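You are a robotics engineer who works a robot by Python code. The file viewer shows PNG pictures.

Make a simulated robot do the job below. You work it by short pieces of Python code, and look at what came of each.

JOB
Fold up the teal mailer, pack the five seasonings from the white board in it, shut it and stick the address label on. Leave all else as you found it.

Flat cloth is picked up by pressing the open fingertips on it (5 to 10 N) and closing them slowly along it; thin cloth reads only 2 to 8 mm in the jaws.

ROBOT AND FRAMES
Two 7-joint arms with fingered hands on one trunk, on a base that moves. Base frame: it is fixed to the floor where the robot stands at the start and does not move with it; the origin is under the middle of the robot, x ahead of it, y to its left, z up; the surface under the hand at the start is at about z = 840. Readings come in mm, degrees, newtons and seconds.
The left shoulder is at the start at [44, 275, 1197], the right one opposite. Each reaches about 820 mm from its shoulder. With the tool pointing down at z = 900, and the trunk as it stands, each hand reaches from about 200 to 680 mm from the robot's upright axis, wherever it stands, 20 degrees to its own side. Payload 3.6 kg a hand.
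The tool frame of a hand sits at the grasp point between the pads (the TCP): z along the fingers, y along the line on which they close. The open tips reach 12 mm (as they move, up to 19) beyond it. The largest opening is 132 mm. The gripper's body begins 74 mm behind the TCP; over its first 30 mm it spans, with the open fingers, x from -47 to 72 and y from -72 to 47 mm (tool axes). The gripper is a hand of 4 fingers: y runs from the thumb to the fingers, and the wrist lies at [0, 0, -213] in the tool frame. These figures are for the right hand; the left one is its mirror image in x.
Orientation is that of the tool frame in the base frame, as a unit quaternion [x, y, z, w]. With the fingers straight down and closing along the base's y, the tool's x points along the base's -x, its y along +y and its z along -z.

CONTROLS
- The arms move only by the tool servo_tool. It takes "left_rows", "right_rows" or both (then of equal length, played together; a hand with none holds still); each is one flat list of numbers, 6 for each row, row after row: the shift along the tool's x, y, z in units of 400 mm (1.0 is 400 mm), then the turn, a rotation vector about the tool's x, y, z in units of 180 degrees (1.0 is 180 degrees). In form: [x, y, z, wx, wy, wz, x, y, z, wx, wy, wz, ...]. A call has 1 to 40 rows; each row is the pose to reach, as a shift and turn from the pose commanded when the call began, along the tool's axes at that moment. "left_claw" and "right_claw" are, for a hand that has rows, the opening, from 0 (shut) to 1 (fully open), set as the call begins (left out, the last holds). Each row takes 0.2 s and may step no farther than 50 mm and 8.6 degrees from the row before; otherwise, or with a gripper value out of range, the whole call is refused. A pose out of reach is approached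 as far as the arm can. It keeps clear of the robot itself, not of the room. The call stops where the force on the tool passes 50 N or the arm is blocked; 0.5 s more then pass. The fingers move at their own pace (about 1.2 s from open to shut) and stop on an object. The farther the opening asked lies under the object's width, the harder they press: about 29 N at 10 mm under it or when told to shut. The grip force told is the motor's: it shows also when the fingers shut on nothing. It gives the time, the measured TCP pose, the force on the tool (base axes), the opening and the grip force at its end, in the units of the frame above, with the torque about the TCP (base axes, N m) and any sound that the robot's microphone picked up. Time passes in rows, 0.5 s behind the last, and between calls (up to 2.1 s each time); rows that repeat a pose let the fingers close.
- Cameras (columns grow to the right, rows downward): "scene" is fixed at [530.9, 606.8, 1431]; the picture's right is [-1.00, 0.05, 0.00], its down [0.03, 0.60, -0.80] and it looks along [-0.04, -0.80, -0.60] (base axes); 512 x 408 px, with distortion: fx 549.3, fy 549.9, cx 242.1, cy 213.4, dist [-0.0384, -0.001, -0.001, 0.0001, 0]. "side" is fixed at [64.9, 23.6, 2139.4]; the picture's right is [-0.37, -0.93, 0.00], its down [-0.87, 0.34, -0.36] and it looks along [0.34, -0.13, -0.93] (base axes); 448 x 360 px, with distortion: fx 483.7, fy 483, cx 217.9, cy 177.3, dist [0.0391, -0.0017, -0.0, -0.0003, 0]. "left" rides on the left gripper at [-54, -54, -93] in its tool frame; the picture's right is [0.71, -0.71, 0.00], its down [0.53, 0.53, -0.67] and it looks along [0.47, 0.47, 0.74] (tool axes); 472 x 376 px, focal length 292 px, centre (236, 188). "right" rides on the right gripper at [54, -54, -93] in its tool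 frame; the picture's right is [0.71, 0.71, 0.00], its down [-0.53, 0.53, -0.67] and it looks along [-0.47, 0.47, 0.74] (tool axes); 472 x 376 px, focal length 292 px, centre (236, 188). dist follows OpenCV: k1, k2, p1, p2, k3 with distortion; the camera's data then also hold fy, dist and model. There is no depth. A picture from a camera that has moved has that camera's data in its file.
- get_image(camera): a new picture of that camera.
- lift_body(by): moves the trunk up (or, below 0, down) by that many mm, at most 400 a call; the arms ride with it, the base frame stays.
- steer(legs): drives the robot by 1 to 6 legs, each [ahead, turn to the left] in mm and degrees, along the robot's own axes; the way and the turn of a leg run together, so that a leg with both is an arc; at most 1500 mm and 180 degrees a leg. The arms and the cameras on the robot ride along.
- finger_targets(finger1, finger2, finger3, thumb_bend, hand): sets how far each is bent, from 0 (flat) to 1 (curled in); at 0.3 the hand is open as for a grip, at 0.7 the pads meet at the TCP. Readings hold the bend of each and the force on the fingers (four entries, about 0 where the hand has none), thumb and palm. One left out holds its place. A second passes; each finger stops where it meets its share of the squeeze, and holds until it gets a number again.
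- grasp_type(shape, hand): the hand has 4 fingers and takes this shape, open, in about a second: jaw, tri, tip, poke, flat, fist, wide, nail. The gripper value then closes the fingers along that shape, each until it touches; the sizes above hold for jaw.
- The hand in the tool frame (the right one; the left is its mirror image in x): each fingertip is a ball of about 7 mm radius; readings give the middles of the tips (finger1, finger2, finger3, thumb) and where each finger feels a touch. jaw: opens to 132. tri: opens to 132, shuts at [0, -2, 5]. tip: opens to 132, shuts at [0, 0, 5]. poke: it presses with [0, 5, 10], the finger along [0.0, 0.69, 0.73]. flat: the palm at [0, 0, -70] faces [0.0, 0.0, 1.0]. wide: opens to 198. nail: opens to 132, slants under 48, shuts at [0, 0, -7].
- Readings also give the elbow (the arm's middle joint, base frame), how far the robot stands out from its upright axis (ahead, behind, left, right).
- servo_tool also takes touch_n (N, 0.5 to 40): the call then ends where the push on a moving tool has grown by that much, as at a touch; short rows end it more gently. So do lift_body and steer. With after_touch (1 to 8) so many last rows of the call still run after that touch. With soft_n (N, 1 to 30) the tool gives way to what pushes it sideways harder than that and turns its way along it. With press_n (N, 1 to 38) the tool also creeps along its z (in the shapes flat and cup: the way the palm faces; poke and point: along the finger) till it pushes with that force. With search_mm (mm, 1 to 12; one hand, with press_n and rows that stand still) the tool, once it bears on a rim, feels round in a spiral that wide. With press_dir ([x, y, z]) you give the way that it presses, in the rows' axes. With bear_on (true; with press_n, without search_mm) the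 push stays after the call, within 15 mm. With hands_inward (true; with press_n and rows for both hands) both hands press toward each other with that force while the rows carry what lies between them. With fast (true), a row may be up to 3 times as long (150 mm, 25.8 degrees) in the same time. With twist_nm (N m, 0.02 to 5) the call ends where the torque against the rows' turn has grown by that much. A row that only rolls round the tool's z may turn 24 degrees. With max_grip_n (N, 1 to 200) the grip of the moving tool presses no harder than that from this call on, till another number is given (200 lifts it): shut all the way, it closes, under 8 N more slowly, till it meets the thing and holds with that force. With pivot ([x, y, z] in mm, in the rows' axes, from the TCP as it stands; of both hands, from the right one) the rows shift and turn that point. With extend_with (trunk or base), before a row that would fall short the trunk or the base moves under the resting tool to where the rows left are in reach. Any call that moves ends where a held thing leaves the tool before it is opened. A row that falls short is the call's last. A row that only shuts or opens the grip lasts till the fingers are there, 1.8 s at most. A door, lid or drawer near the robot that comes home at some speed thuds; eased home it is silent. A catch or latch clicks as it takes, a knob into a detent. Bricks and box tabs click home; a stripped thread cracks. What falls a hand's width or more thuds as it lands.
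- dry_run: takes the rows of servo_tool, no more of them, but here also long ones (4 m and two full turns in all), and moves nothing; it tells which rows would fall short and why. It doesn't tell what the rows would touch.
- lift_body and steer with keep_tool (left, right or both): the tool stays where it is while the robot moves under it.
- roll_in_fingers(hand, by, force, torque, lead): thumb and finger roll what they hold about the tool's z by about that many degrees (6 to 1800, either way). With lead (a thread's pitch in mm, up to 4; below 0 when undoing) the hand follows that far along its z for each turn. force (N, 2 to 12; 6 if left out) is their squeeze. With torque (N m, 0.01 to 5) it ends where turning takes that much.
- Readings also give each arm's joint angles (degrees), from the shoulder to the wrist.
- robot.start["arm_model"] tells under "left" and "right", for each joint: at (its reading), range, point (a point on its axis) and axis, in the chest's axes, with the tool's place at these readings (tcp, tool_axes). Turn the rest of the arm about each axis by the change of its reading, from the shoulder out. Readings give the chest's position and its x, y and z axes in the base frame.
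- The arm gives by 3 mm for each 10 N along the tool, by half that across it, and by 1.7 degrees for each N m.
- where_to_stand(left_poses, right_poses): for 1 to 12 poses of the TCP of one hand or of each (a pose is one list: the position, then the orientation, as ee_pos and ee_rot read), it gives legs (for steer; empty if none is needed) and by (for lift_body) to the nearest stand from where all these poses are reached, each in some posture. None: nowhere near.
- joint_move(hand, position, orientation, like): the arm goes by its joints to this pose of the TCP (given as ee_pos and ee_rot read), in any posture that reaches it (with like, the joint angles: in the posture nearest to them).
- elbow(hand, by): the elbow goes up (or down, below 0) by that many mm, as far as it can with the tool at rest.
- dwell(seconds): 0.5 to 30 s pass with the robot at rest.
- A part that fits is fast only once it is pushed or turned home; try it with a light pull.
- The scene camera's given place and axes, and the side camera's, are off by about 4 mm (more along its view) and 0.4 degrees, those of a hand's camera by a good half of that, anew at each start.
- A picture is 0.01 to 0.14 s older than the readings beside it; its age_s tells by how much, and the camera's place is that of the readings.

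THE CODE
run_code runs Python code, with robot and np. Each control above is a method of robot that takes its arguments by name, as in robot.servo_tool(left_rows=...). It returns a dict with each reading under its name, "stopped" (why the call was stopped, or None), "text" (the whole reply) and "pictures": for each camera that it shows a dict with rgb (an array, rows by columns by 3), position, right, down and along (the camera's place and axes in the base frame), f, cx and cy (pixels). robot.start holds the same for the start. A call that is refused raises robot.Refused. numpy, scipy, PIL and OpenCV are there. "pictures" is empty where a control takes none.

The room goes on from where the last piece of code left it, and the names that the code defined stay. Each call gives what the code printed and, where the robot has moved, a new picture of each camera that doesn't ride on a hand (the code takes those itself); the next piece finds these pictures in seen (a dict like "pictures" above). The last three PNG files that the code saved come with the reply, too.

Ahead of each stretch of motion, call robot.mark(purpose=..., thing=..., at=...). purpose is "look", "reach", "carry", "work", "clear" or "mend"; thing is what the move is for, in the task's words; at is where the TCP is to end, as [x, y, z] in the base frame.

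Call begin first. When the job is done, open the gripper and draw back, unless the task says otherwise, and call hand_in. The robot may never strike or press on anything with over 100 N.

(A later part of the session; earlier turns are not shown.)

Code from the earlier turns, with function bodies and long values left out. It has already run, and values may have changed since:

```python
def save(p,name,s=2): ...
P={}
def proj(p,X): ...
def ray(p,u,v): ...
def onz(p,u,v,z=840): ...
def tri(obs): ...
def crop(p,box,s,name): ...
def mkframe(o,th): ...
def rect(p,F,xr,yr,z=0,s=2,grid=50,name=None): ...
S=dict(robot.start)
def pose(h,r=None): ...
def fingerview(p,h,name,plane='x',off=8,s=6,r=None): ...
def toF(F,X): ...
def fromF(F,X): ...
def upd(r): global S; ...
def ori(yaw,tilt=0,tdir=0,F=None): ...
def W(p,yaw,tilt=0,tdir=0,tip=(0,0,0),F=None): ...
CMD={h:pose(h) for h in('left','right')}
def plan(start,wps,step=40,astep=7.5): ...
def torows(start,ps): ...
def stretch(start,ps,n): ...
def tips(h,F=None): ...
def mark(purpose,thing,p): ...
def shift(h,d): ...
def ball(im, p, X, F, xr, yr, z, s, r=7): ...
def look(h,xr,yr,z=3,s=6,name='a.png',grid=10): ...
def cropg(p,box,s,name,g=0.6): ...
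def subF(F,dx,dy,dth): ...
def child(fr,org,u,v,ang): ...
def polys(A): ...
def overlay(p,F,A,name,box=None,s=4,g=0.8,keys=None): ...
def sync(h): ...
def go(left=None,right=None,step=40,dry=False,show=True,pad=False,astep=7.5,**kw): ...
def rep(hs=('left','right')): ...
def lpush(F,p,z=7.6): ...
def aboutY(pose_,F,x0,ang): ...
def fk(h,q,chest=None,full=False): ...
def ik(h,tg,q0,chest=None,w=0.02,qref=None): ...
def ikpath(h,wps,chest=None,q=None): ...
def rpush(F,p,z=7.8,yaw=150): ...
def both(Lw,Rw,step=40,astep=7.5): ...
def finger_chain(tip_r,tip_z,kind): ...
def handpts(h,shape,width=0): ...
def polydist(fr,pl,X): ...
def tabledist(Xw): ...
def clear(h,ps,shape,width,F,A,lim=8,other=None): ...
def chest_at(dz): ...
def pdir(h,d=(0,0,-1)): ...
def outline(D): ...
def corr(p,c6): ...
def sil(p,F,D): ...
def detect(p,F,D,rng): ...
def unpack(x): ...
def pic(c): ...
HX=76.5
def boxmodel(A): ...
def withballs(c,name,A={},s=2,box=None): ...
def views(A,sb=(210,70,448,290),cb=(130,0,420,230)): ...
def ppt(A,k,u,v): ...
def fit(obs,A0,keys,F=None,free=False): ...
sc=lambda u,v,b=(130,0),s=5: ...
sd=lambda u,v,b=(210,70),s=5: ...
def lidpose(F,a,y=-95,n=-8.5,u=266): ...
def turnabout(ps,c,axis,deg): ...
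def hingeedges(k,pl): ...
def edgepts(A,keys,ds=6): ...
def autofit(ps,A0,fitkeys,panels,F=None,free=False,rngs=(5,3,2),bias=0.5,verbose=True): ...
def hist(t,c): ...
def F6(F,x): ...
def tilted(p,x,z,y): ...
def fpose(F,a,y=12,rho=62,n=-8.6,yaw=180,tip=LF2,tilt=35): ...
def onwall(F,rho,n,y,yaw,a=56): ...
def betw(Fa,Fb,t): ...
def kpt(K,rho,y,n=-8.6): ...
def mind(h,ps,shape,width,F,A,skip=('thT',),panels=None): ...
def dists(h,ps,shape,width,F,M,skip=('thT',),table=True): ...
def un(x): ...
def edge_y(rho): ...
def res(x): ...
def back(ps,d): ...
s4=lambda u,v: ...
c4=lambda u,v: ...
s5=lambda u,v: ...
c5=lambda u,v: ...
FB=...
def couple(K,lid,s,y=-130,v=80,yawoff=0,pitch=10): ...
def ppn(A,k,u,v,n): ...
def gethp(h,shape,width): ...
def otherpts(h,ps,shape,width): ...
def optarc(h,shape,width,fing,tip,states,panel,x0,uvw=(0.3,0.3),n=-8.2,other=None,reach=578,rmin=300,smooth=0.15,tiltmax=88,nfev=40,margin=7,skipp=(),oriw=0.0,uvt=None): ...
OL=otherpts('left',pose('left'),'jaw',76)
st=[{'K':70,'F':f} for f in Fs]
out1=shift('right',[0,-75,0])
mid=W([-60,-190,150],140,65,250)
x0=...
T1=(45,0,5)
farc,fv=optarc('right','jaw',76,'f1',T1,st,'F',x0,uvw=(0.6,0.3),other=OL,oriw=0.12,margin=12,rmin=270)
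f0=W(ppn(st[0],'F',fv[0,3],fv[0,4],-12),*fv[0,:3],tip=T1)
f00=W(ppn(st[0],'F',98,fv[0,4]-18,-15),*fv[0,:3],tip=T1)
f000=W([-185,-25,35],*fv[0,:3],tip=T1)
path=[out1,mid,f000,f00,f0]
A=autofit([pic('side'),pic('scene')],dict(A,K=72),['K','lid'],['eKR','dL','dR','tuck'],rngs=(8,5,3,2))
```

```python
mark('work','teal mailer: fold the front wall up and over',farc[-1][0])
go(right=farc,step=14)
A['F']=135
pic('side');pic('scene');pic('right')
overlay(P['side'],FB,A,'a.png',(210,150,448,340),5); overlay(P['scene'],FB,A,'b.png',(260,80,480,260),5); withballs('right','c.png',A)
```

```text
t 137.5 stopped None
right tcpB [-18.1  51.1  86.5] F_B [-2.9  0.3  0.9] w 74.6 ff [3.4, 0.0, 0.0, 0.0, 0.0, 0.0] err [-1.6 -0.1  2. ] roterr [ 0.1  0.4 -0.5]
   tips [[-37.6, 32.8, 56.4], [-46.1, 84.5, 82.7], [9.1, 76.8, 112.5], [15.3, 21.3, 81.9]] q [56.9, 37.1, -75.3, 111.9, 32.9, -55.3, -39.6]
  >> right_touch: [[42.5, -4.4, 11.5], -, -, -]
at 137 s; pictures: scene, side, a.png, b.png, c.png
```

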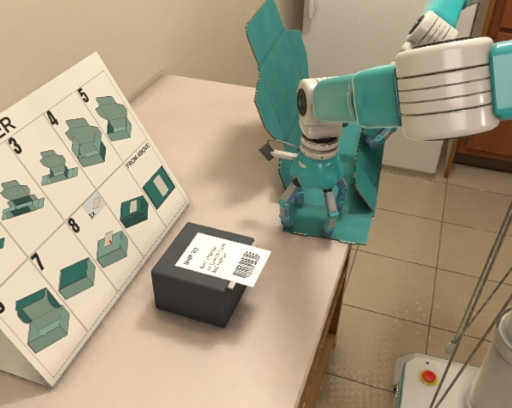

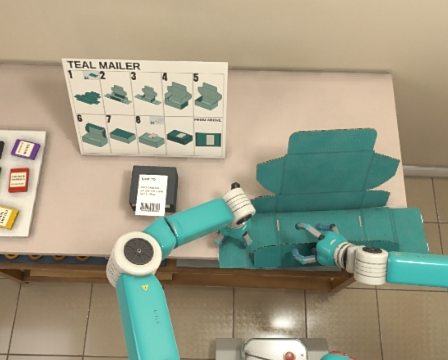

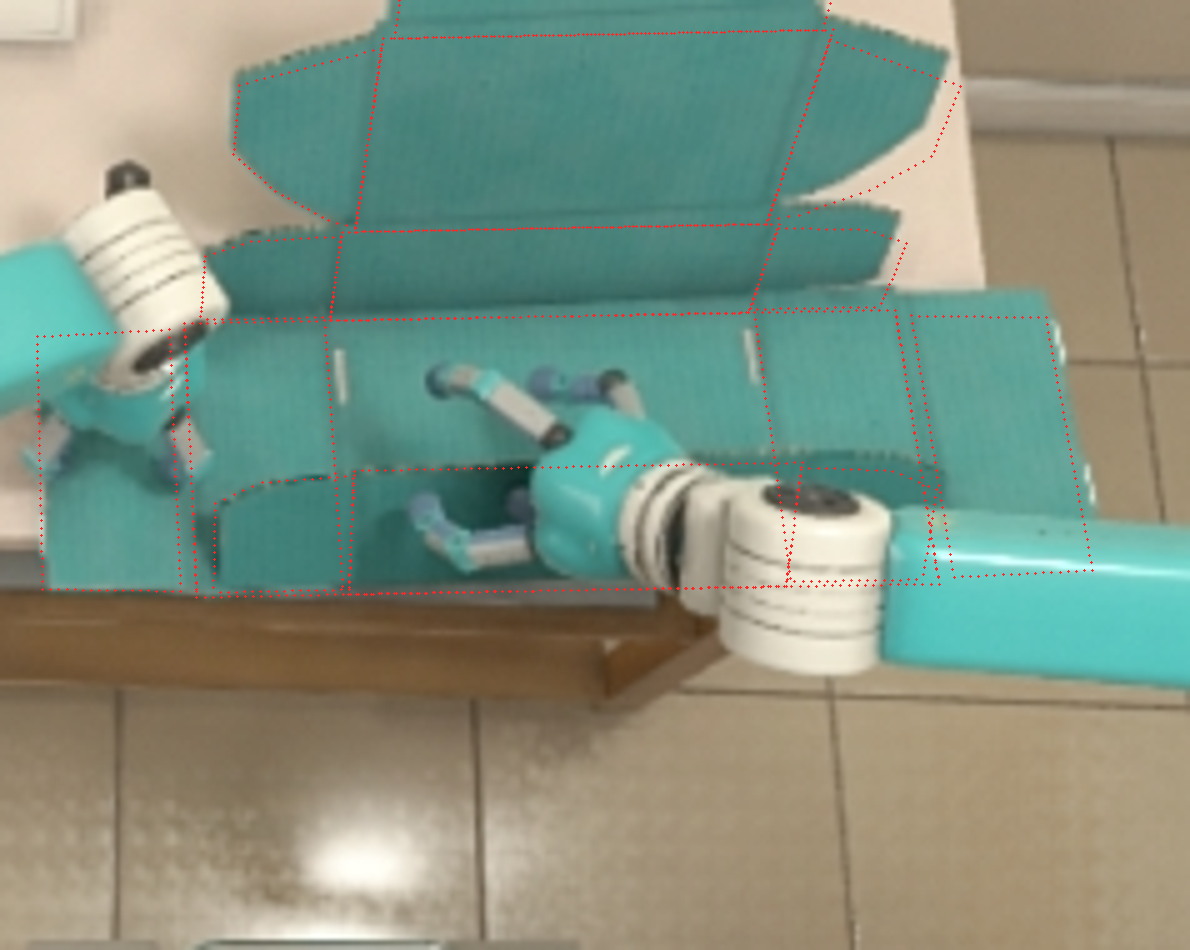

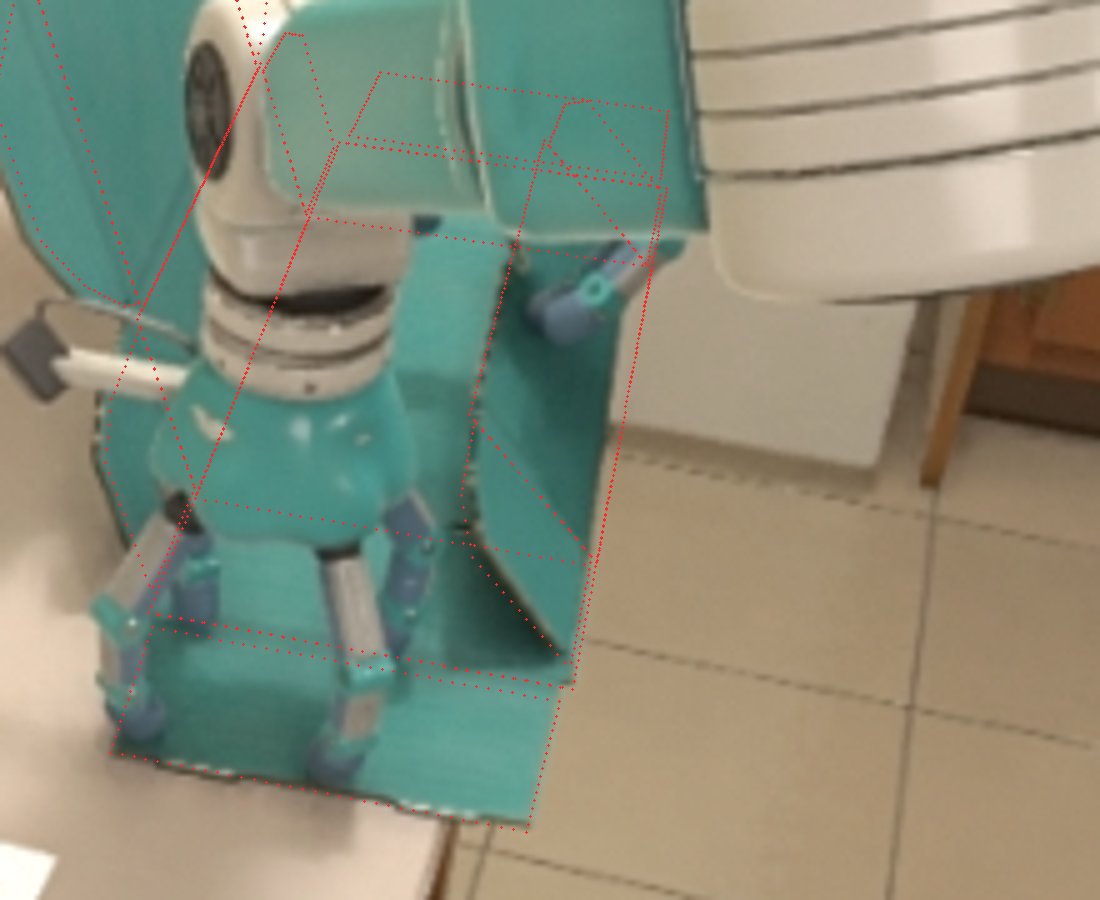

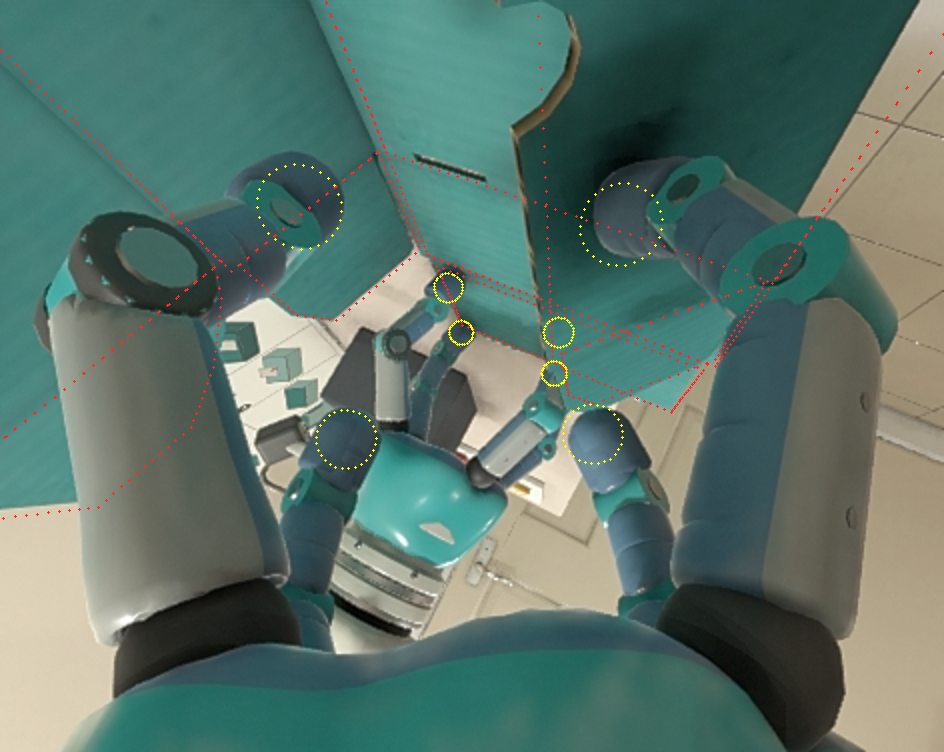

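```python
A,FB=autofit([P['side'],P['scene']],A,['K','lid'],['eKR','dL','dR','tuck','iR','iL'],free=True,rngs=(6,4,2,2))
t1=tips('right')[0]; d=np.array([t1[0]+HX,t1[2]-1.4]); print('F',180-np.degrees(np.arctan2(d[1],d[0])-np.arcsin(7.5/np.linalg.norm(d))),t1)
f2=[W(ppn({'F':f},'F',62,30,-7.5),134,41,225,tip=T1) for f in(138,148)]
go(right=f2,step=4,touch_n=3)
t1=tips('right')[0]; d=np.array([t1[0]+HX,t1[2]-1.4]); print('F',180-np.degrees(np.arctan2(d[1],d[0])-np.arcsin(7.5/np.linalg.norm(d))),t1)
A['F']=145
overlay(pic('side'),FB,A,'a.png',(210,150,448,340),5); overlay(pic('scene'),FB,A,'b.png',(260,80,480,260),5)
```

```text
{'K': 67.3, 'lid': 1.8} [ 8.3 -2.1  1.7] [141, 101] rms 0.39
F 126.70608585033446 [-44.8  36.3  56.4]
t 138.9 stopped stopped in row 5 (right hand): the force on the tool changed by as much as was asked; the commanded pose now lies on the row's line, as far along as the tool got
right tcpB [-17.2  52.   85.5] F_B [-2.5  1.8  3. ] w 74.9 ff [3.3, 0.0, 0.1, 0.0, 0.0, 0.0] err [-0.6  0.1  0.7] roterr [0. 0. 0.]
   tips [[-38.7, 31.9, 53.4], [-45.2, 85.4, 81.9], [10.4, 77.7, 111.1], [16.1, 22.1, 80.6]] q [58.4, 37.5, -75.8, 109.8, 36.4, -52.9, -42.5]
  >> right_touch: [[44.1, -3.8, 12.9], -, -, -]
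F 132.71805287824907 [-38.7  31.9  53.4]
at 139 s; pictures: scene, side, a.png, b.png
```

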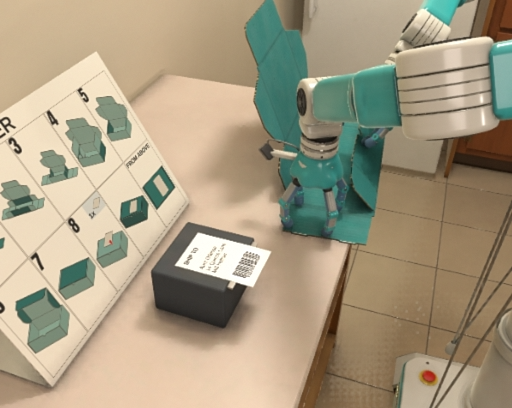

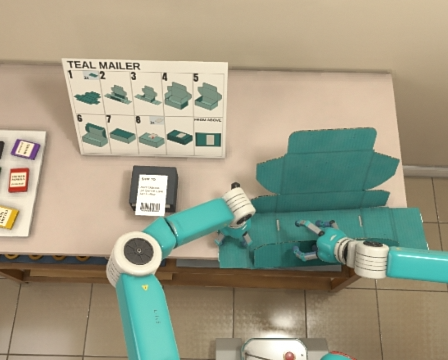

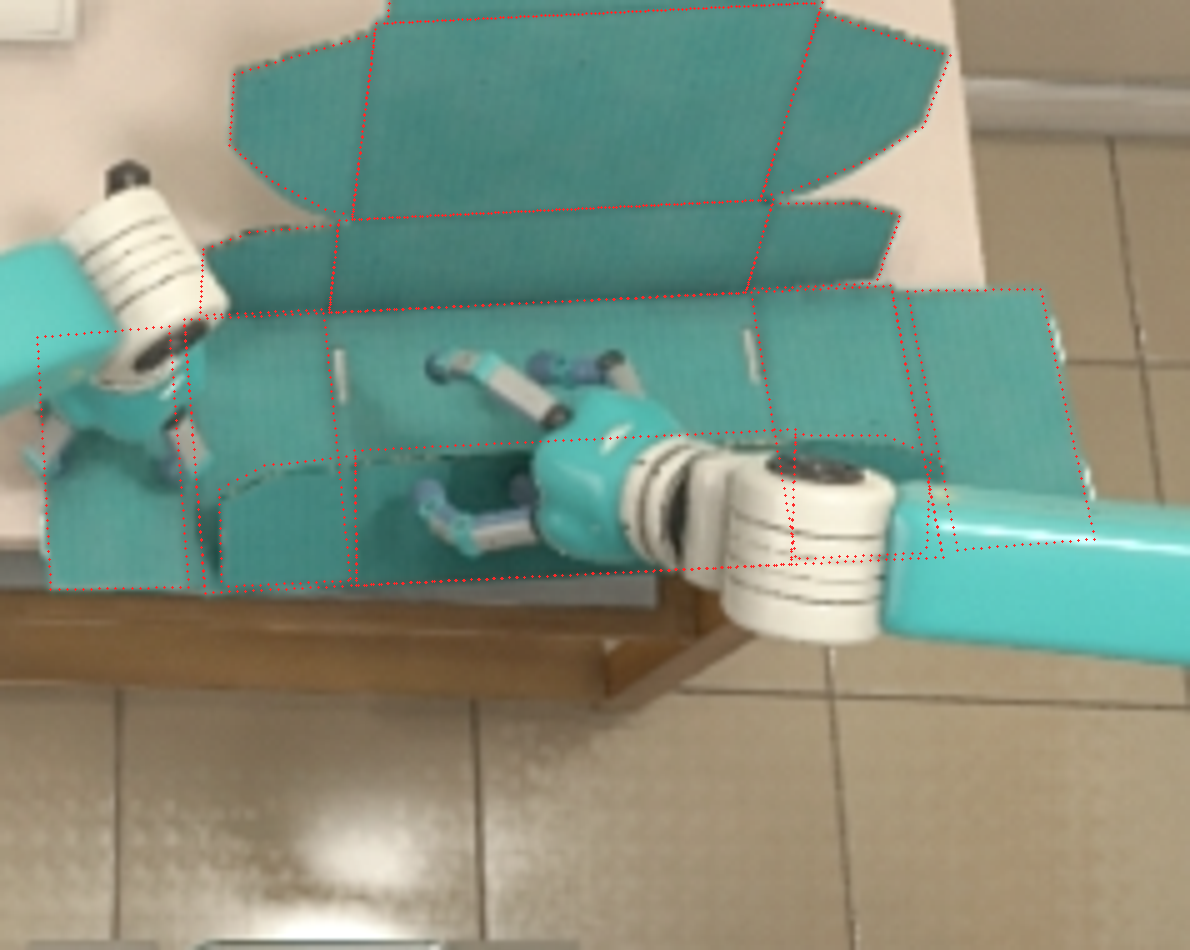

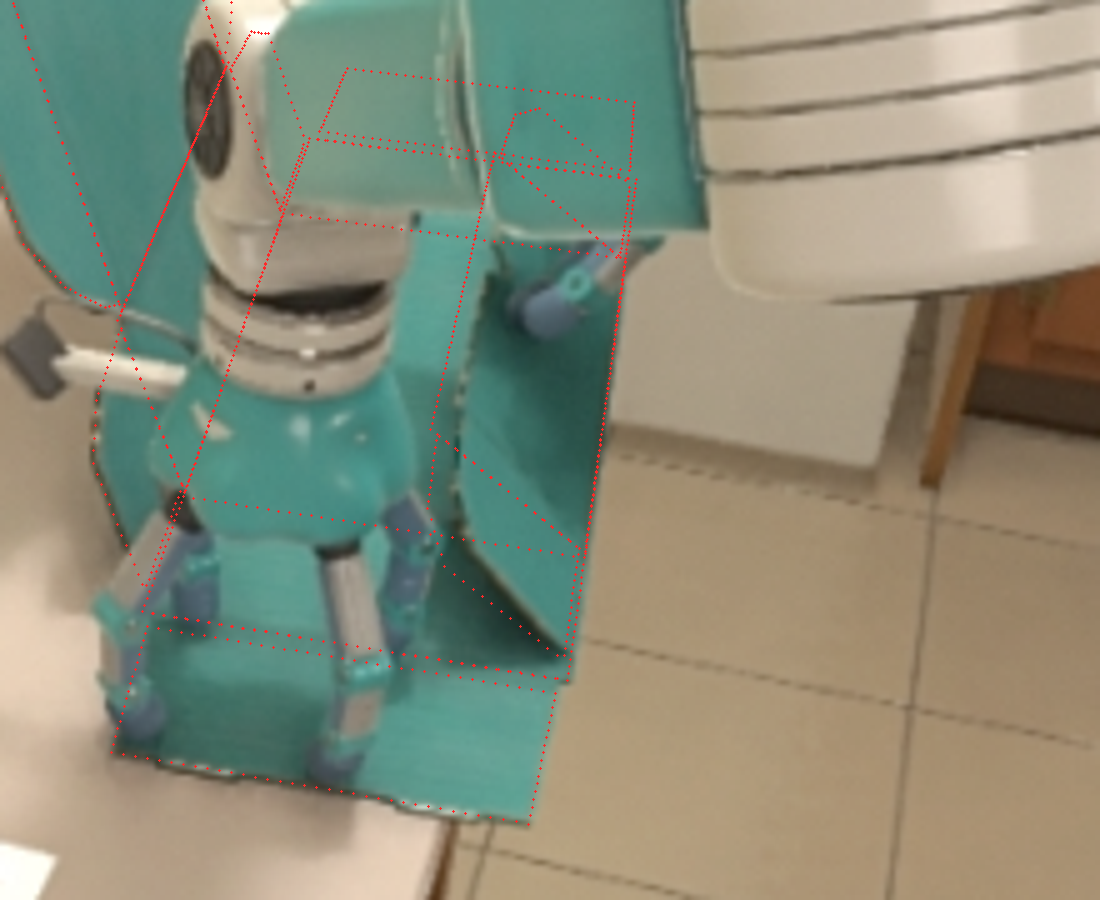

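```python
go(right=[W(ppn({'F':149},'F',62,30,-7.5),134,41,225,tip=T1)],step=5)
t1=tips('right')[0]; d=np.array([t1[0]+HX,t1[2]-1.4]); print('F',180-np.degrees(np.arctan2(d[1],d[0])-np.arcsin(7.5/np.linalg.norm(d))),t1)
A['F']=145
overlay(pic('side'),FB,A,'a.png',(210,150,448,340),5); overlay(pic('scene'),FB,A,'b.png',(260,80,480,260),5)
```

```text
t 140.3 stopped None
right tcpB [-7.6 51.9 78.3] F_B [-8.3 -1.1 11.7] w 75.0 ff [14.3, 0.0, 0.0, 0.0, 0.1, 0.1] err [-2.7  0.8  5.2] roterr [-0.2  0.  -0. ]
   tips [[-28.3, 31.9, 48.1], [-35.7, 85.2, 74.2], [19.5, 77.8, 104.1], [25.9, 22.2, 73.9]] q [58.4, 37.2, -76.3, 107.2, 36.7, -50.5, -44.3]
  >> right_touch: [[43.1, -4.1, 12.6], -, -, -]
F 142.27918225852653 [-28.3  31.9  48.1]
at 141 s; pictures: scene, side, a.png, b.png
```

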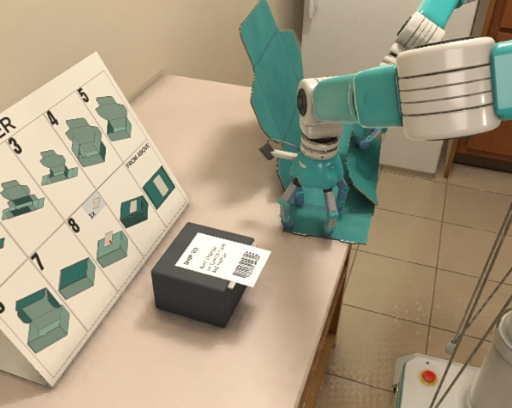

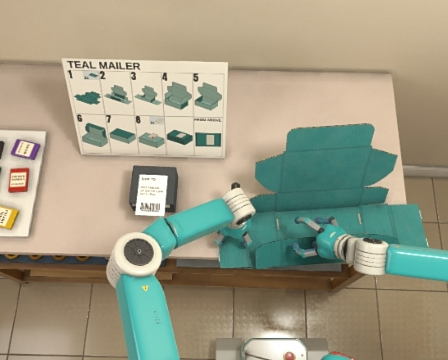

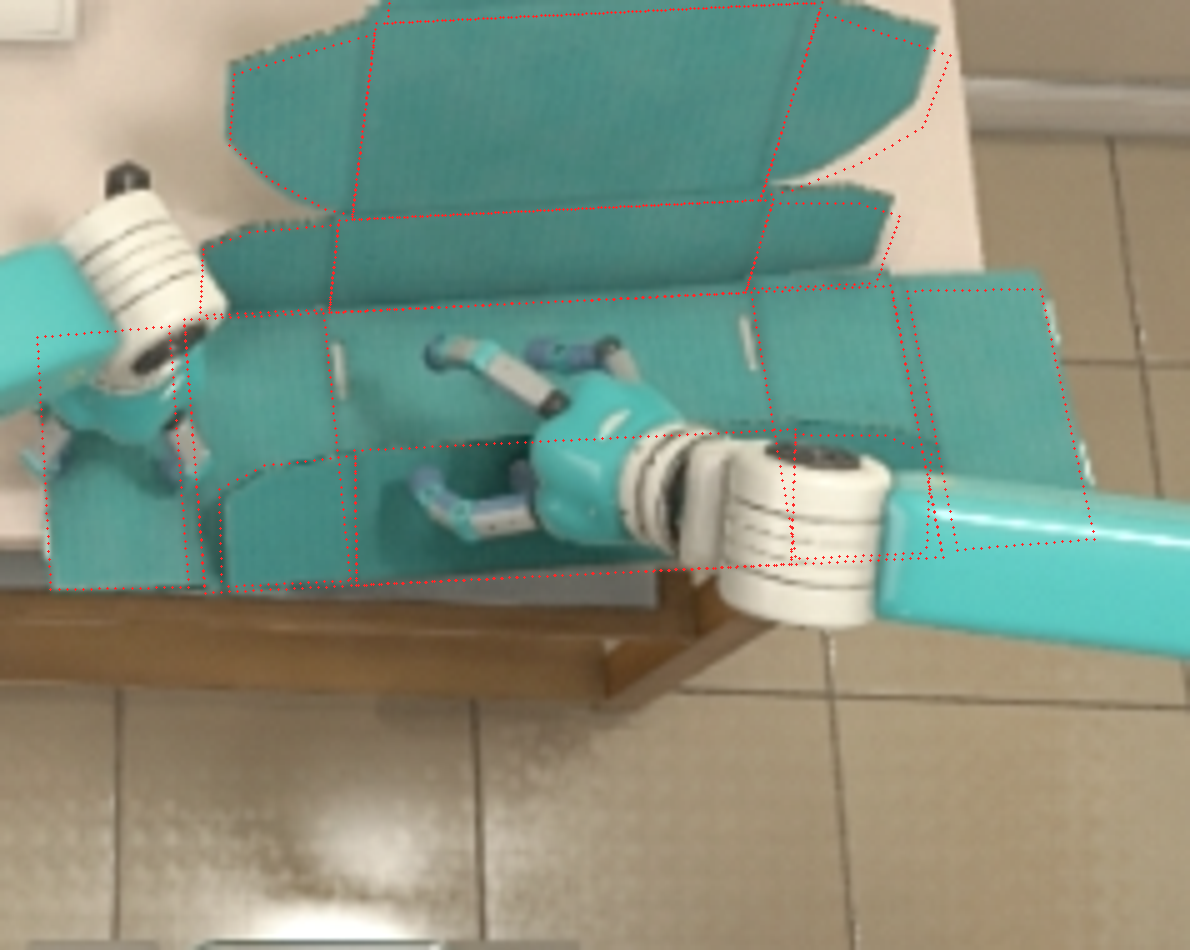

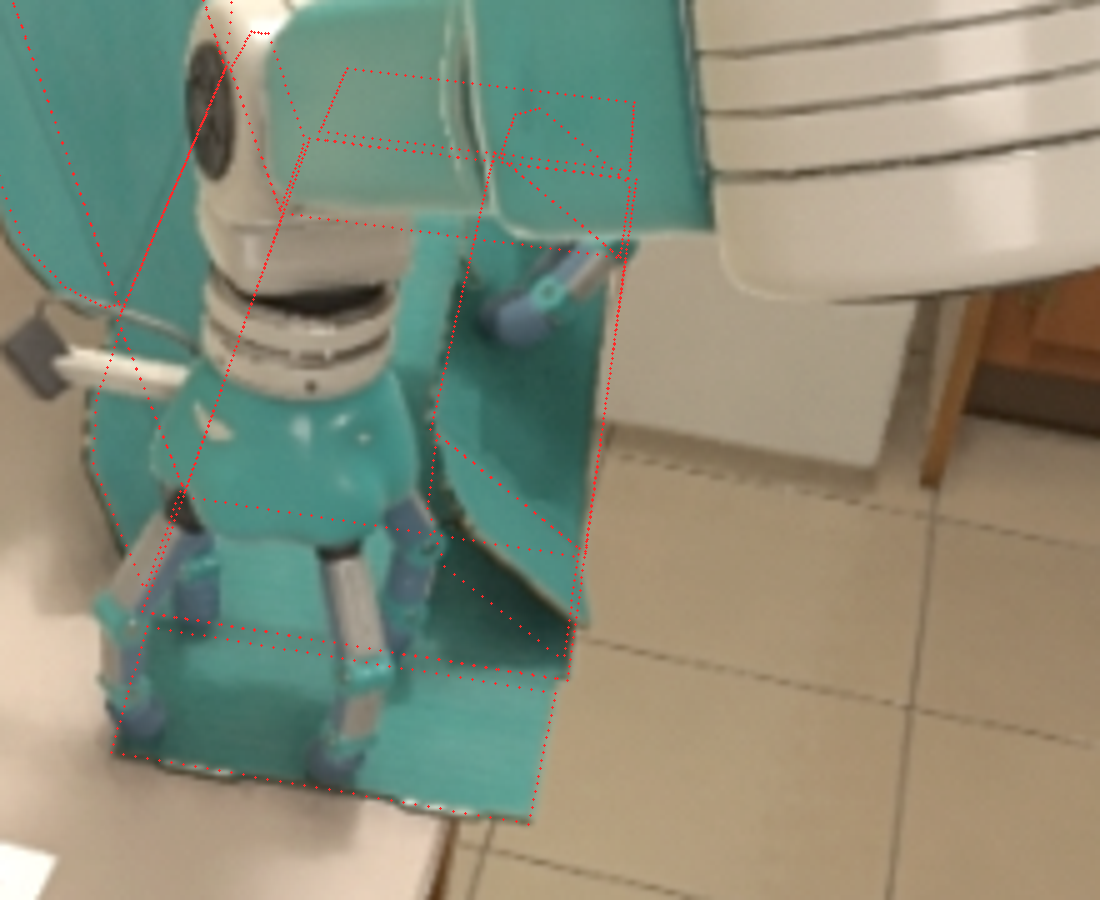

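```python
A,FB=autofit([P['side'],P['scene']],A,['K','lid'],['eKR','dL','dR','tuck','iR','iL'],free=True,rngs=(6,4,2,2))
OL=otherpts('left',pose('left'),'jaw',76)
Es=[0,20,40,60,80,100,120,140,160]
stF=[{'K':68,'F':f,'eFR':e} for e,f in zip(Es,[78,86,88,88,88,86,80,74,70])]
for wd in(132,):
    T1=(wd/2+7,0,5)
    x0=[[140+5*i,58,230+5*i,56,24] for i in range(9)]
    efr,v_=optarc('right','jaw',wd,'f1',T1,stF,'eFR',x0,uvw=(0.5,0.4),other=OL,oriw=0.02,margin=9,rmin=290)
    stK=[{'K':k,'F':78,'eFR':88,'eKR':e} for e,k in zip(Es,[68,80,86,88,88,86,78,68,60])]
    x0=[[180-7*i,85-4*i,270-7*i,56,24] for i in range(9)]
    ekr,v2=optarc('right','jaw',wd,'f1',T1,stK,'eKR',x0,uvw=(0.5,0.4),other=OL,oriw=0.02,margin=9,rmin=290)
```

```text
{'K': 66.3, 'lid': 1.3} [ 5.5 -0.   1.1] [140, 104] rms 0.39
cost 1
{'K': 68, 'F': 78} [161.  67. 248.  56.  24.] 410 eFR/f1T:0 eFR/f1c:1 eFR/f1b:2
{'K': 68, 'F': 86, 'eFR': 20} [161.  67. 249.  56.  24.] 428 eFR/f1T:0 eFR/f1c:4
{'K': 68, 'F': 88, 'eFR': 40} [163.  67. 250.  56.  24.] 444 eFR/f1T:0 eFR/f1c:5
{'K': 68, 'F': 88, 'eFR': 60} [164.  67. 252.  56.  24.] 456 eFR/f1T:0 eFR/f1c:6
{'K': 68, 'F': 88, 'eFR': 80} [166.  68. 254.  56.  24.] 465 eFR/f1T:0
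{'K': 68, 'F': 86, 'eFR': 100} [167.  67. 256.  56.  24.] 464 eFR/f1T:0 eFR/f1c:6
{'K': 68, 'F': 80, 'eFR': 120} [169.  67. 257.  56.  24.] 454 eFR/f1T:0 eFR/f1c:5
{'K': 68, 'F': 74, 'eFR': 140} [170.  67. 258.  56.  24.] 441 eFR/f1T:0 eFR/f1c:4
{'K': 68, 'F': 70, 'eFR': 160} [171.  67. 258.  56.  24.] 427 eFR/f1T:0 eFR/f1c:3 eFR/f1b:5
cost 701
{'K': 68, 'F': 78, 'eFR': 88} [ 88.  42. 232.  71.  29.] 578 eKR/f1c:-2 eKR/f1T:-1 eKR/f1b:1
{'K': 80, 'F': 78, 'eFR': 88, 'eKR': 20} [ 86.  42. 234.  57.  27.] 555 eKR/f1T:0 eKR/f1b:1 eKR/f1c:1
{'K': 86, 'F': 78, 'eFR': 88, 'eKR': 40} [104.  60. 227.  57.  24.] 498 eKR/f1T:0 eKR/f1c:1 eKR/f1b:2
{'K': 88, 'F': 78, 'eFR': 88, 'eKR': 60} [ 96.  67. 217.  56.  24.] 454 eKR/f1T:0 eKR/f1c:2 eKR/f1b:5
{'K': 88, 'F': 78, 'eFR': 88, 'eKR': 80} [ 96.  77. 202.  57.  24.] 407 eKR/f1T:0 eKR/f1c:2 eKR/f1b:4
{'K': 86, 'F': 78, 'eFR': 88, 'eKR': 100} [ 85.  54. 195.  53.  24.] 406 dR/f3b:-6 eKR/f1T:0 eKR/f1c:3 eKR/f1b:6
{'K': 78, 'F': 78, 'eFR': 88, 'eKR': 120} [ 83.  56. 190.  56.  24.] 402 dR/f3T:-7 dR/f3c:-5 eKR/f1T:0 dR/f3b:4 eKR/f1c:5
{'K': 68, 'F': 78, 'eFR': 88, 'eKR': 140} [ 90.  62. 197.  56.  24.] 413 eKR/f1T:0
{'K': 60, 'F': 78, 'eFR': 88, 'eKR': 160} [ 91.  62. 202.  56.  24.] 437 eKR/f1T:0
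at 141 s; pictures: none, as the robot has not moved
```

```python
print(toF(FB,fk('right',S['right_joint angles'],None,True)[2][1]))
_h=handpts
def handpts2(h,shape,width=0):
    if not shape.startswith('stick'): return _h(h,shape,width)
    fing=shape[5:]; n,X,r_=_h(h,'jaw',width); n2,X2,r2=_h(h,'poke',0); X=X.copy(); sg=1 if h=='right' else -1
    dirs={'f1':(sg,0),'f2':(0,1),'f3':(-sg,0),'th':(0,-1)}; i0=0
    for f,d in dirs.items():
        if f!=fing:
            ch=np.array([(r*d[0],r*d[1],z) for r,z in finger_chain(0,0,'curl')]); k=i0
            for i in range(3):
                for t in np.linspace(0,1,5)[1:]: X[k]=ch[i]+(ch[i+1]-ch[i])*t; k+=1
        i0+=12
    return n,X,r_
handpts=handpts2
stK=[{'K':k,'F':78,'eFR':88,'eKR':e} for e,k in zip(Es,[68,78,84,87,88,86,78,68,60])]
for shp,wd in(('jaw',132),('stickf1',132)):
    T1=(wd/2+7,0,5)
    for x0 in([[165-8*i,62,255-8*i,62,26] for i in range(9)],[[135-5*i,65,235-5*i,62,26] for i in range(9)]):
        print(shp); ekr,v2=optarc('right',shp,wd,'f1',T1,stK,'eKR',x0,uvw=(0.3,0.3),other=OL,oriw=0.02,margin=8,rmin=290,reach=585,nfev=60)
```

```text
[-453.3 -176.5  414.1]
jaw
cost 14
{'K': 68, 'F': 78, 'eFR': 88} [157.  73. 251.  73.  26.] 585 eKR/f1T:-1 eKR/f1c:0 eKR/f1b:5
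{'K': 78, 'F': 78, 'eFR': 88, 'eKR': 20} [157.  74. 254.  66.  26.] 572 eKR/f1T:0 eKR/f1c:0 eKR/f1b:2
{'K': 84, 'F': 78, 'eFR': 88, 'eKR': 40} [149.  70. 244.  62.  26.] 513 eKR/f1T:0 eKR/f1c:1 eKR/f1b:3
{'K': 87, 'F': 78, 'eFR': 88, 'eKR': 60} [140.  68. 234.  62.  26.] 465 eKR/f1T:0 eKR/f1c:2 eKR/f1b:5
{'K': 88, 'F': 78, 'eFR': 88, 'eKR': 80} [132.  66. 225.  62.  26.] 431 eKR/f1T:0 eKR/f1c:4
{'K': 86, 'F': 78, 'eFR': 88, 'eKR': 100} [124.  65. 217.  61.  26.] 410 eKR/f1T:0 eKR/f1c:4
{'K': 78, 'F': 78, 'eFR': 88, 'eKR': 120} [117.  66. 205.  63.  27.] 391 eKR/f1T:0 eKR/f1c:5
{'K': 68, 'F': 78, 'eFR': 88, 'eKR': 140} [112.  65. 201.  62.  26.] 404 eKR/f1T:0
{'K': 60, 'F': 78, 'eFR': 88, 'eKR': 160} [110.  65. 199.  62.  26.] 425 eKR/f1T:0
jaw
cost 73
{'K': 68, 'F': 78, 'eFR': 88} [100.  82. 207.  62.  26.] 486 eKR/f1c:-8 eKR/f1T:-4 eKR/f1b:-1
{'K': 78, 'F': 78, 'eFR': 88, 'eKR': 20} [103.  80. 217.  72.  26.] 493 eKR/f1T:-1 eKR/f1c:0 eKR/f1b:6
{'K': 84, 'F': 78, 'eFR': 88, 'eKR': 40} [102.  79. 221.  63.  26.] 485 eKR/f1T:0 eKR/f1c:0 eKR/f1b:2
{'K': 87, 'F': 78, 'eFR': 88, 'eKR': 60} [ 98.  79. 214.  62.  26.] 451 eKR/f1T:0 eKR/f1c:2 eKR/f1b:5
{'K': 88, 'F': 78, 'eFR': 88, 'eKR': 80} [100.  79. 211.  63.  26.] 426 eKR/f1T:0 eKR/f1c:4
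{'K': 86, 'F': 78, 'eFR': 88, 'eKR': 100} [103.  76. 212.  60.  27.] 416 eKR/f1T:0 eKR/f1c:6
{'K': 78, 'F': 78, 'eFR': 88, 'eKR': 120} [102.  67. 209.  60.  28.] 407 eKR/f1T:0
{'K': 68, 'F': 78, 'eFR': 88, 'eKR': 140} [100.  69. 204.  62.  26.] 410 eKR/f1T:0
{'K': 60, 'F': 78, 'eFR': 88, 'eKR': 160} [ 98.  71. 199.  62.  26.] 424 eKR/f1T:0
stickf1
cost 10
{'K': 68, 'F': 78, 'eFR': 88} [145.  75. 246.  73.  26.] 585 eKR/f1T:-1 eKR/f1c:0 eKR/f1b:5
{'K': 78, 'F': 78, 'eFR': 88, 'eKR': 20} [146.  76. 251.  64.  26.] 579 eKR/f1T:0 eKR/f1c:0 eKR/f1b:2
{'K': 84, 'F': 78, 'eFR': 88, 'eKR': 40} [141.  72. 245.  62.  26.] 530 eKR/f1T:0 eKR/f1c:2 eKR/f1b:4
{'K': 87, 'F': 78, 'eFR': 88, 'eKR': 60} [136.  69. 238.  62.  26.] 486 eKR/f1T:0 eKR/f1c:3
{'K': 88, 'F': 78, 'eFR': 88, 'eKR': 80} [130.  67. 231.  62.  26.] 451 eKR/f1T:0 eKR/f1c:4
{'K': 86, 'F': 78, 'eFR': 88, 'eKR': 100} [125.  65. 224.  62.  26.] 427 eKR/f1T:0 eKR/f1c:5
{'K': 78, 'F': 78, 'eFR': 88, 'eKR': 120} [120.  64. 218.  62.  26.] 417 eKR/f1T:0
{'K': 68, 'F': 78, 'eFR': 88, 'eKR': 140} [116.  63. 214.  62.  26.] 423 eKR/f1T:0
{'K': 60, 'F': 78, 'eFR': 88, 'eKR': 160} [114.  63. 212.  62.  26.] 440 eKR/f1T:0
stickf1
cost 11
{'K': 68, 'F': 78, 'eFR': 88} [144.  75. 246.  73.  26.] 585 eKR/f1T:-1 eKR/f1c:0 eKR/f1b:5
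{'K': 78, 'F': 78, 'eFR': 88, 'eKR': 20} [146.  76. 251.  64.  26.] 579 eKR/f1T:0 eKR/f1c:0 eKR/f1b:2
{'K': 84, 'F': 78, 'eFR': 88, 'eKR': 40} [142.  73. 245.  62.  26.] 532 eKR/f1T:0 eKR/f1c:2 eKR/f1b:4
{'K': 87, 'F': 78, 'eFR': 88, 'eKR': 60} [137.  70. 239.  62.  26.] 490 eKR/f1T:0 eKR/f1c:4
{'K': 88, 'F': 78, 'eFR': 88, 'eKR': 80} [131.  69. 232.  62.  26.] 455 eKR/f1T:0 eKR/f1c:5
{'K': 86, 'F': 78, 'eFR': 88, 'eKR': 100} [126.  67. 226.  62.  26.] 432 eKR/f1T:0 eKR/f1c:5
{'K': 78, 'F': 78, 'eFR': 88, 'eKR': 120} [122.  67. 221.  62.  26.] 421 eKR/f1T:0
{'K': 68, 'F': 78, 'eFR': 88, 'eKR': 140} [118.  66. 217.  62.  26.] 426 eKR/f1T:0
{'K': 60, 'F': 78, 'eFR': 88, 'eKR': 160} [117.  66. 215.  62.  26.] 443 eKR/f1T:0
at 141 s; pictures: none, as the robot has not moved
```

```python
T1=(45,0,5)
rl=[W(ppn({'F':f},'F',62,y,-7.5),yw,tl,td,tip=T1) for f,y,yw,tl,td in((125,32,134,41,225),(105,32,134,43,225),(85,30,136,47,227),(68,15,140,52,230),(52,-40,146,58,236))]
for p_ in plan(CMD['right'],rl,25): print(np.round(toF(FB,p_[0])),clear('right',p_,'jaw',76,FB,dict(A,F=75),10))
mark('clear','teal mailer: let the front wall rise',rl[-1][0])
go(right=rl,step=22)
A['F']=76
pic('side');pic('scene');pic('right')
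A,FB=autofit([P['side'],P['scene']],A,['K','lid'],['eKR','dL','dR','tuck','iR','iL'],free=True,rngs=(3,2,2))
overlay(P['side'],FB,A,'a.png',(210,150,448,340),5); overlay(P['scene'],FB,A,'b.png',(260,80,480,260),5); withballs('right','c.png',A)
```

```text
[-25.  53.  90.] 
[-46.  52.  98.] F/f1b:5 F/f1a:8
[-70.  49.  99.] F/f1c:-8 F/f1T:-7 F/f1b:-5
[-81.  41.  97.] F/f1T:-3 F/f1c:1 F/f1b:4
[-91.  33.  95.] F/f1T:7
[-97.  14.  92.] 
[-104.   -5.   89.] 
[-110.  -24.   86.] 
t 144.5 stopped None
right tcpB [-106.   -23.4   87.2] F_B [ 0.1 -0.5 -0.8] w 75.6 ff [0.1, 0.0, 0.1, 0.1, 0.1, 0.0] err [3.6 0.3 0.7] roterr [ 0.  -0.9  0.2]
   tips [[-115.6, -39.4, 46.1], [-139.6, 4.3, 83.3], [-90.8, 0.0, 123.2], [-66.4, -44.7, 85.0]] q [39.4, 60.7, -75.7, 126.2, 12.4, -23.1, -44.6]
{'K': 66.2, 'lid': 1.4} [-0.1 -0.  -0. ] [153, 104] rms 0.38
at 145 s; pictures: scene, side, a.png, b.png, c.png
```

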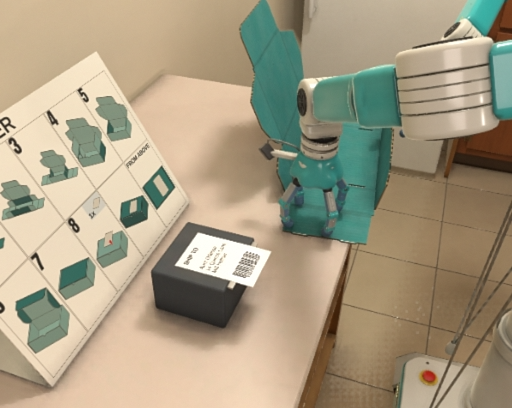

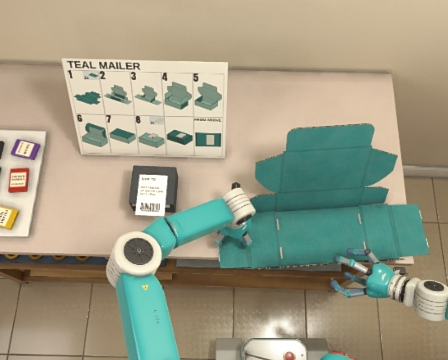

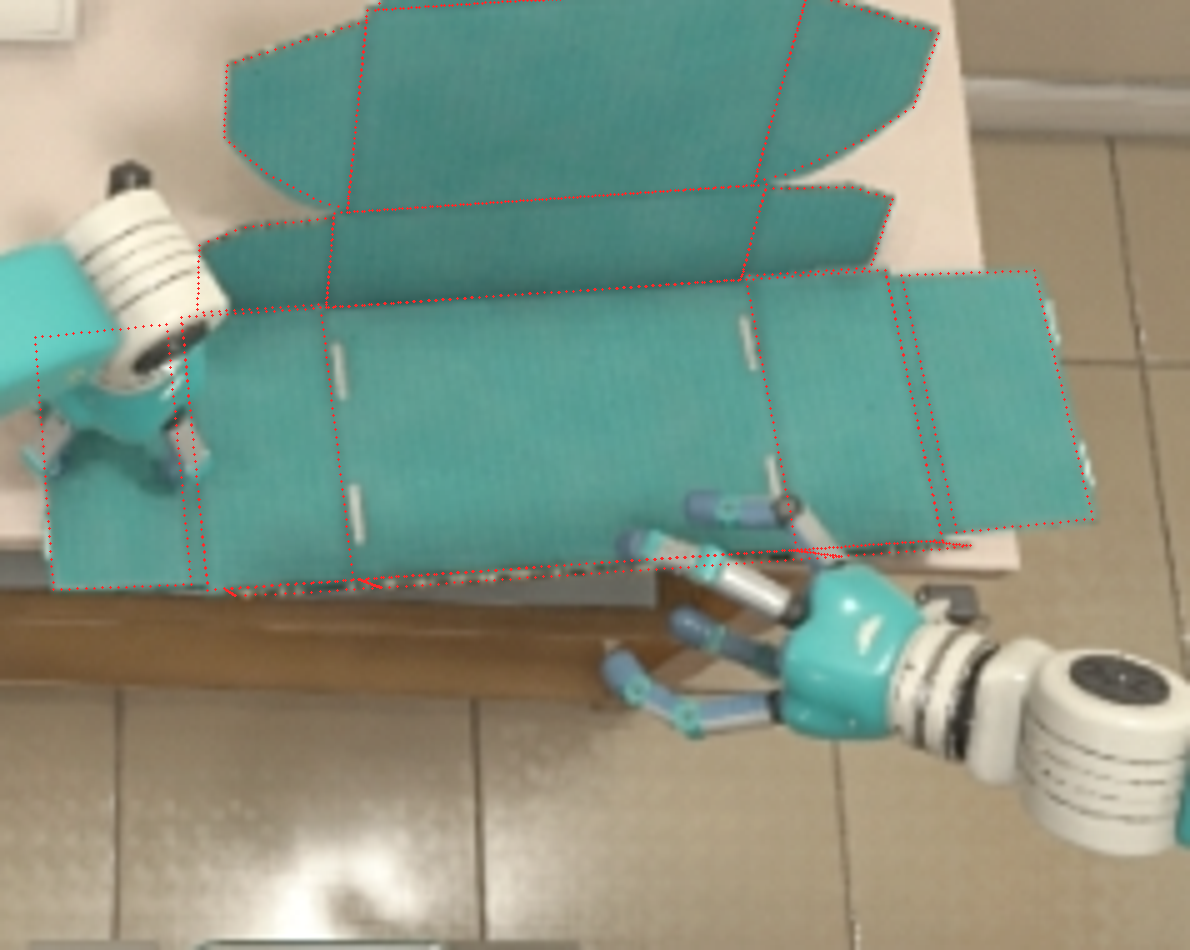

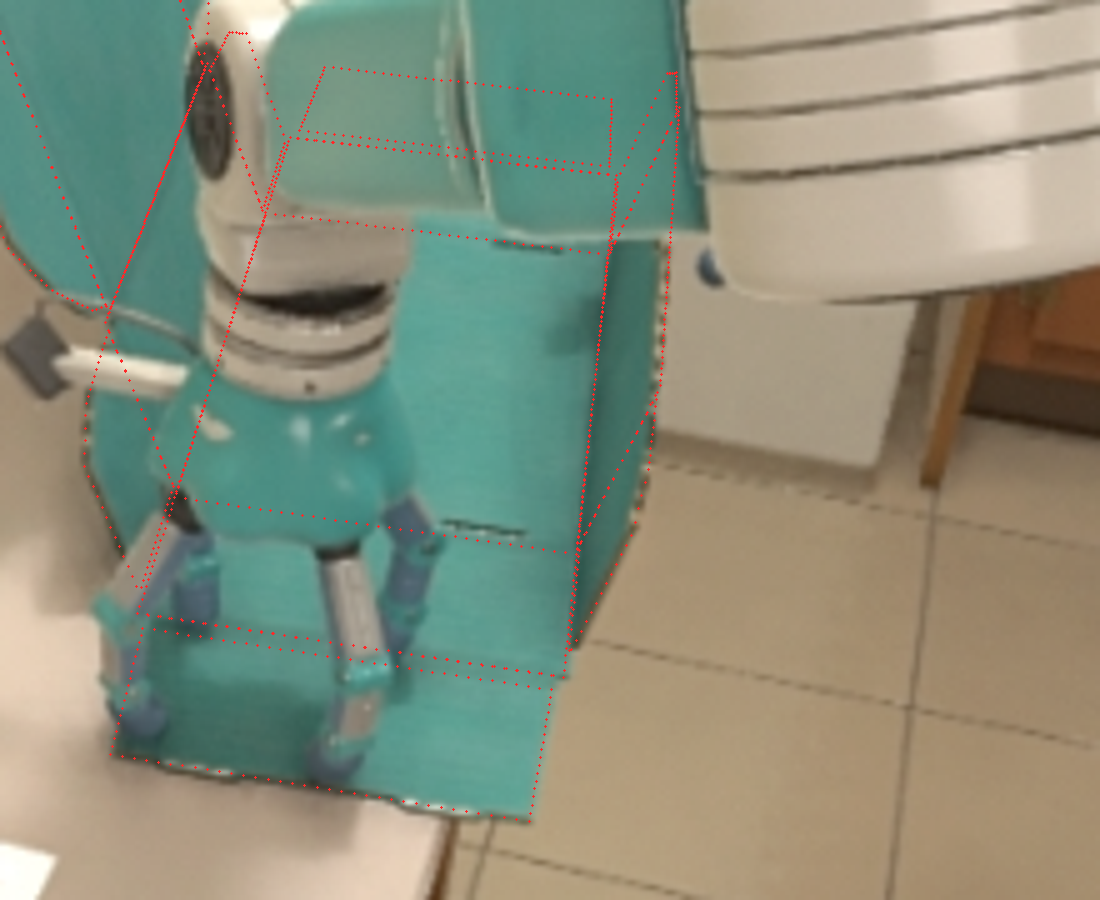

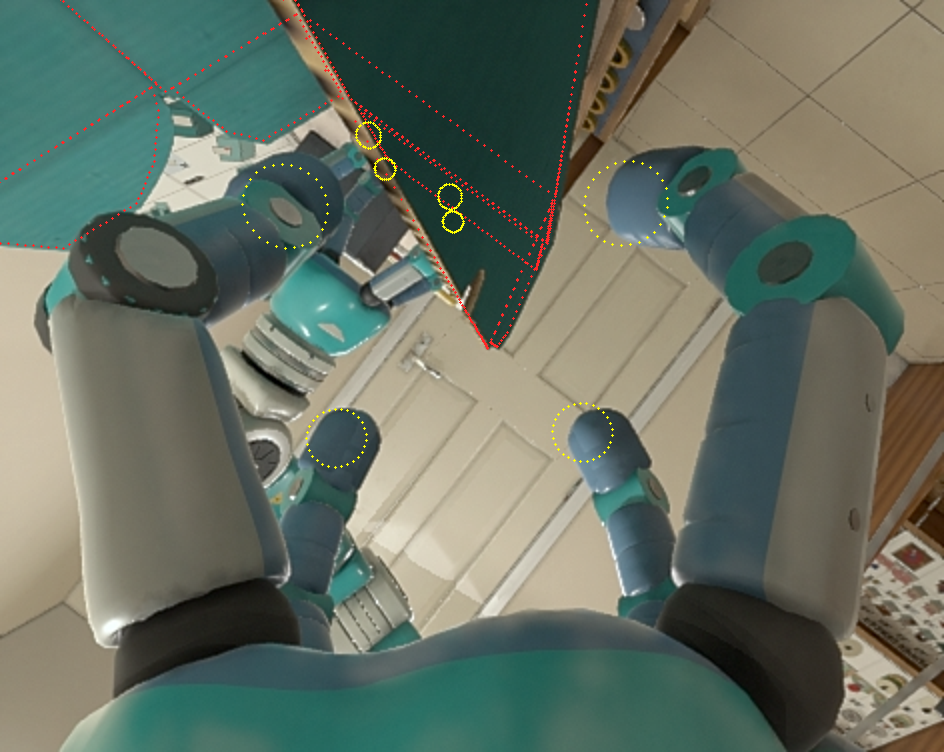

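```python
A['F']=77; T1=(73,0,5)
stF=[{'K':66,'F':f,'eFR':e} for e,f in zip(Es,[77,86,88,88,88,86,80,74,70])]
x0=[[150+2*i,64,242+2*i,56,24] for i in range(9)]
efr,v_=optarc('right','jaw',132,'f1',T1,stF,'eFR',x0,uvw=(0.5,0.4),other=OL,oriw=0.05,margin=10,rmin=290)
e0=W(ppn(stF[0],'eFR',v_[0,3]-6,v_[0,4]+4,-19),*v_[0,:3],tip=T1)
for p_ in plan(CMD['right'],[e0],20): print(np.round(toF(FB,p_[0])),clear('right',p_,'jaw',132,FB,A,10),'|',clear('right',p_,'jaw',90,FB,A,10))
go(right=[e0]+efr,dry=True)
```

```text
cost 0
{'K': 66, 'F': 77} [153.  66. 243.  56.  24.] 398 eFR/f1T:0 eFR/f1b:1 eFR/f1c:1
{'K': 66, 'F': 86, 'eFR': 20} [154.  65. 245.  56.  24.] 417 eFR/f1T:0 eFR/f1c:4
{'K': 66, 'F': 88, 'eFR': 40} [155.  65. 246.  56.  24.] 433 eFR/f1T:0 eFR/f1c:5
{'K': 66, 'F': 88, 'eFR': 60} [156.  65. 248.  56.  24.] 446 eFR/f1T:0 eFR/f1c:6
{'K': 66, 'F': 88, 'eFR': 80} [157.  65. 250.  56.  24.] 454 eFR/f1T:0 eFR/f1c:6
{'K': 66, 'F': 86, 'eFR': 100} [159.  65. 252.  56.  24.] 454 eFR/f1T:0 eFR/f1c:5
{'K': 66, 'F': 80, 'eFR': 120} [161.  65. 253.  56.  24.] 445 eFR/f1T:0 eFR/f1c:5
{'K': 66, 'F': 74, 'eFR': 140} [162.  64. 254.  56.  24.] 432 eFR/f1T:0 eFR/f1c:4
{'K': 66, 'F': 70, 'eFR': 160} [163.  64. 255.  56.  24.] 419 eFR/f1T:0 eFR/f1c:3 eFR/f1b:5
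[-107.  -41.   87.]  | 
[-104.  -58.   88.]  | 
[-101.  -75.   89.]  | 
[-98. -93.  90.]  | 
[ -95. -110.   91.]  | eFR/f1T:10
[ -92. -127.   92.]  | eFR/f1T:6 eFR/f1c:9
[ -90. -144.   93.]  | eFR/f1T:2 eFR/f1c:5 eFR/f1b:8
13 rows every row is in reach []
at 145 s; pictures: scene, side
```

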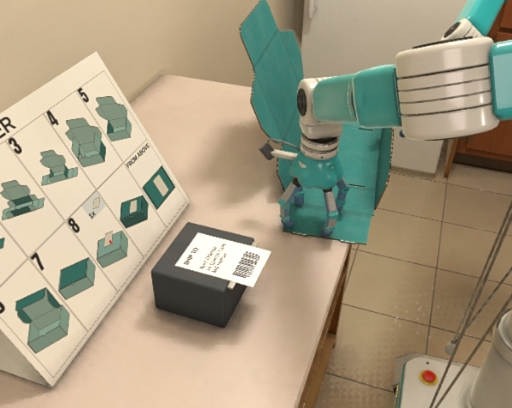

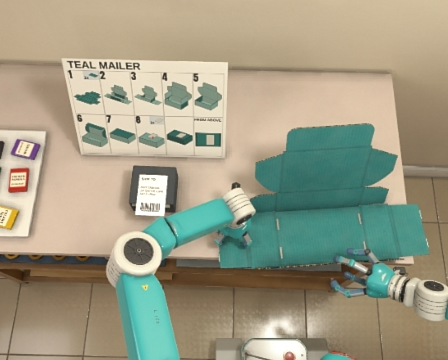

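```python
mark('reach','teal mailer: front right ear',e0[0])
go(right=[e0],step=30,right_claw=1.0,show=False)
mark('work','teal mailer: fold the front right ear in',efr[-1][0])
go(right=efr[:8],step=20)
A.update(eFR=140,F=74)
pic('side');pic('scene');pic('right')
overlay(P['side'],FB,A,'a.png',(300,170,448,310),7); overlay(P['scene'],FB,A,'b.png',(260,80,480,260),5); withballs('right','c.png',A)
```

```text
t 149.0 stopped None
right tcpB [-28.9 -53.8 103.2] F_B [-0.1 -0.8 -0.2] w 131.0 ff [0.7, 0.0, 0.0, 0.0, 0.0, 0.1] err [ 3.3  0.4 -0.9] roterr [ 0.2 -0.6 -0. ]
   tips [[-38.7, -77.8, 35.9], [-97.3, -28.3, 103.4], [-16.4, -20.6, 166.9], [41.5, -70.9, 99.1]] q [63.2, 60.7, -94.7, 99.7, 4.4, 20.0, -27.8]
  >> right_touch: [[75.7, 4.4, 9.6], -, -, -]
at 149 s; pictures: scene, side, a.png, b.png, c.png
```

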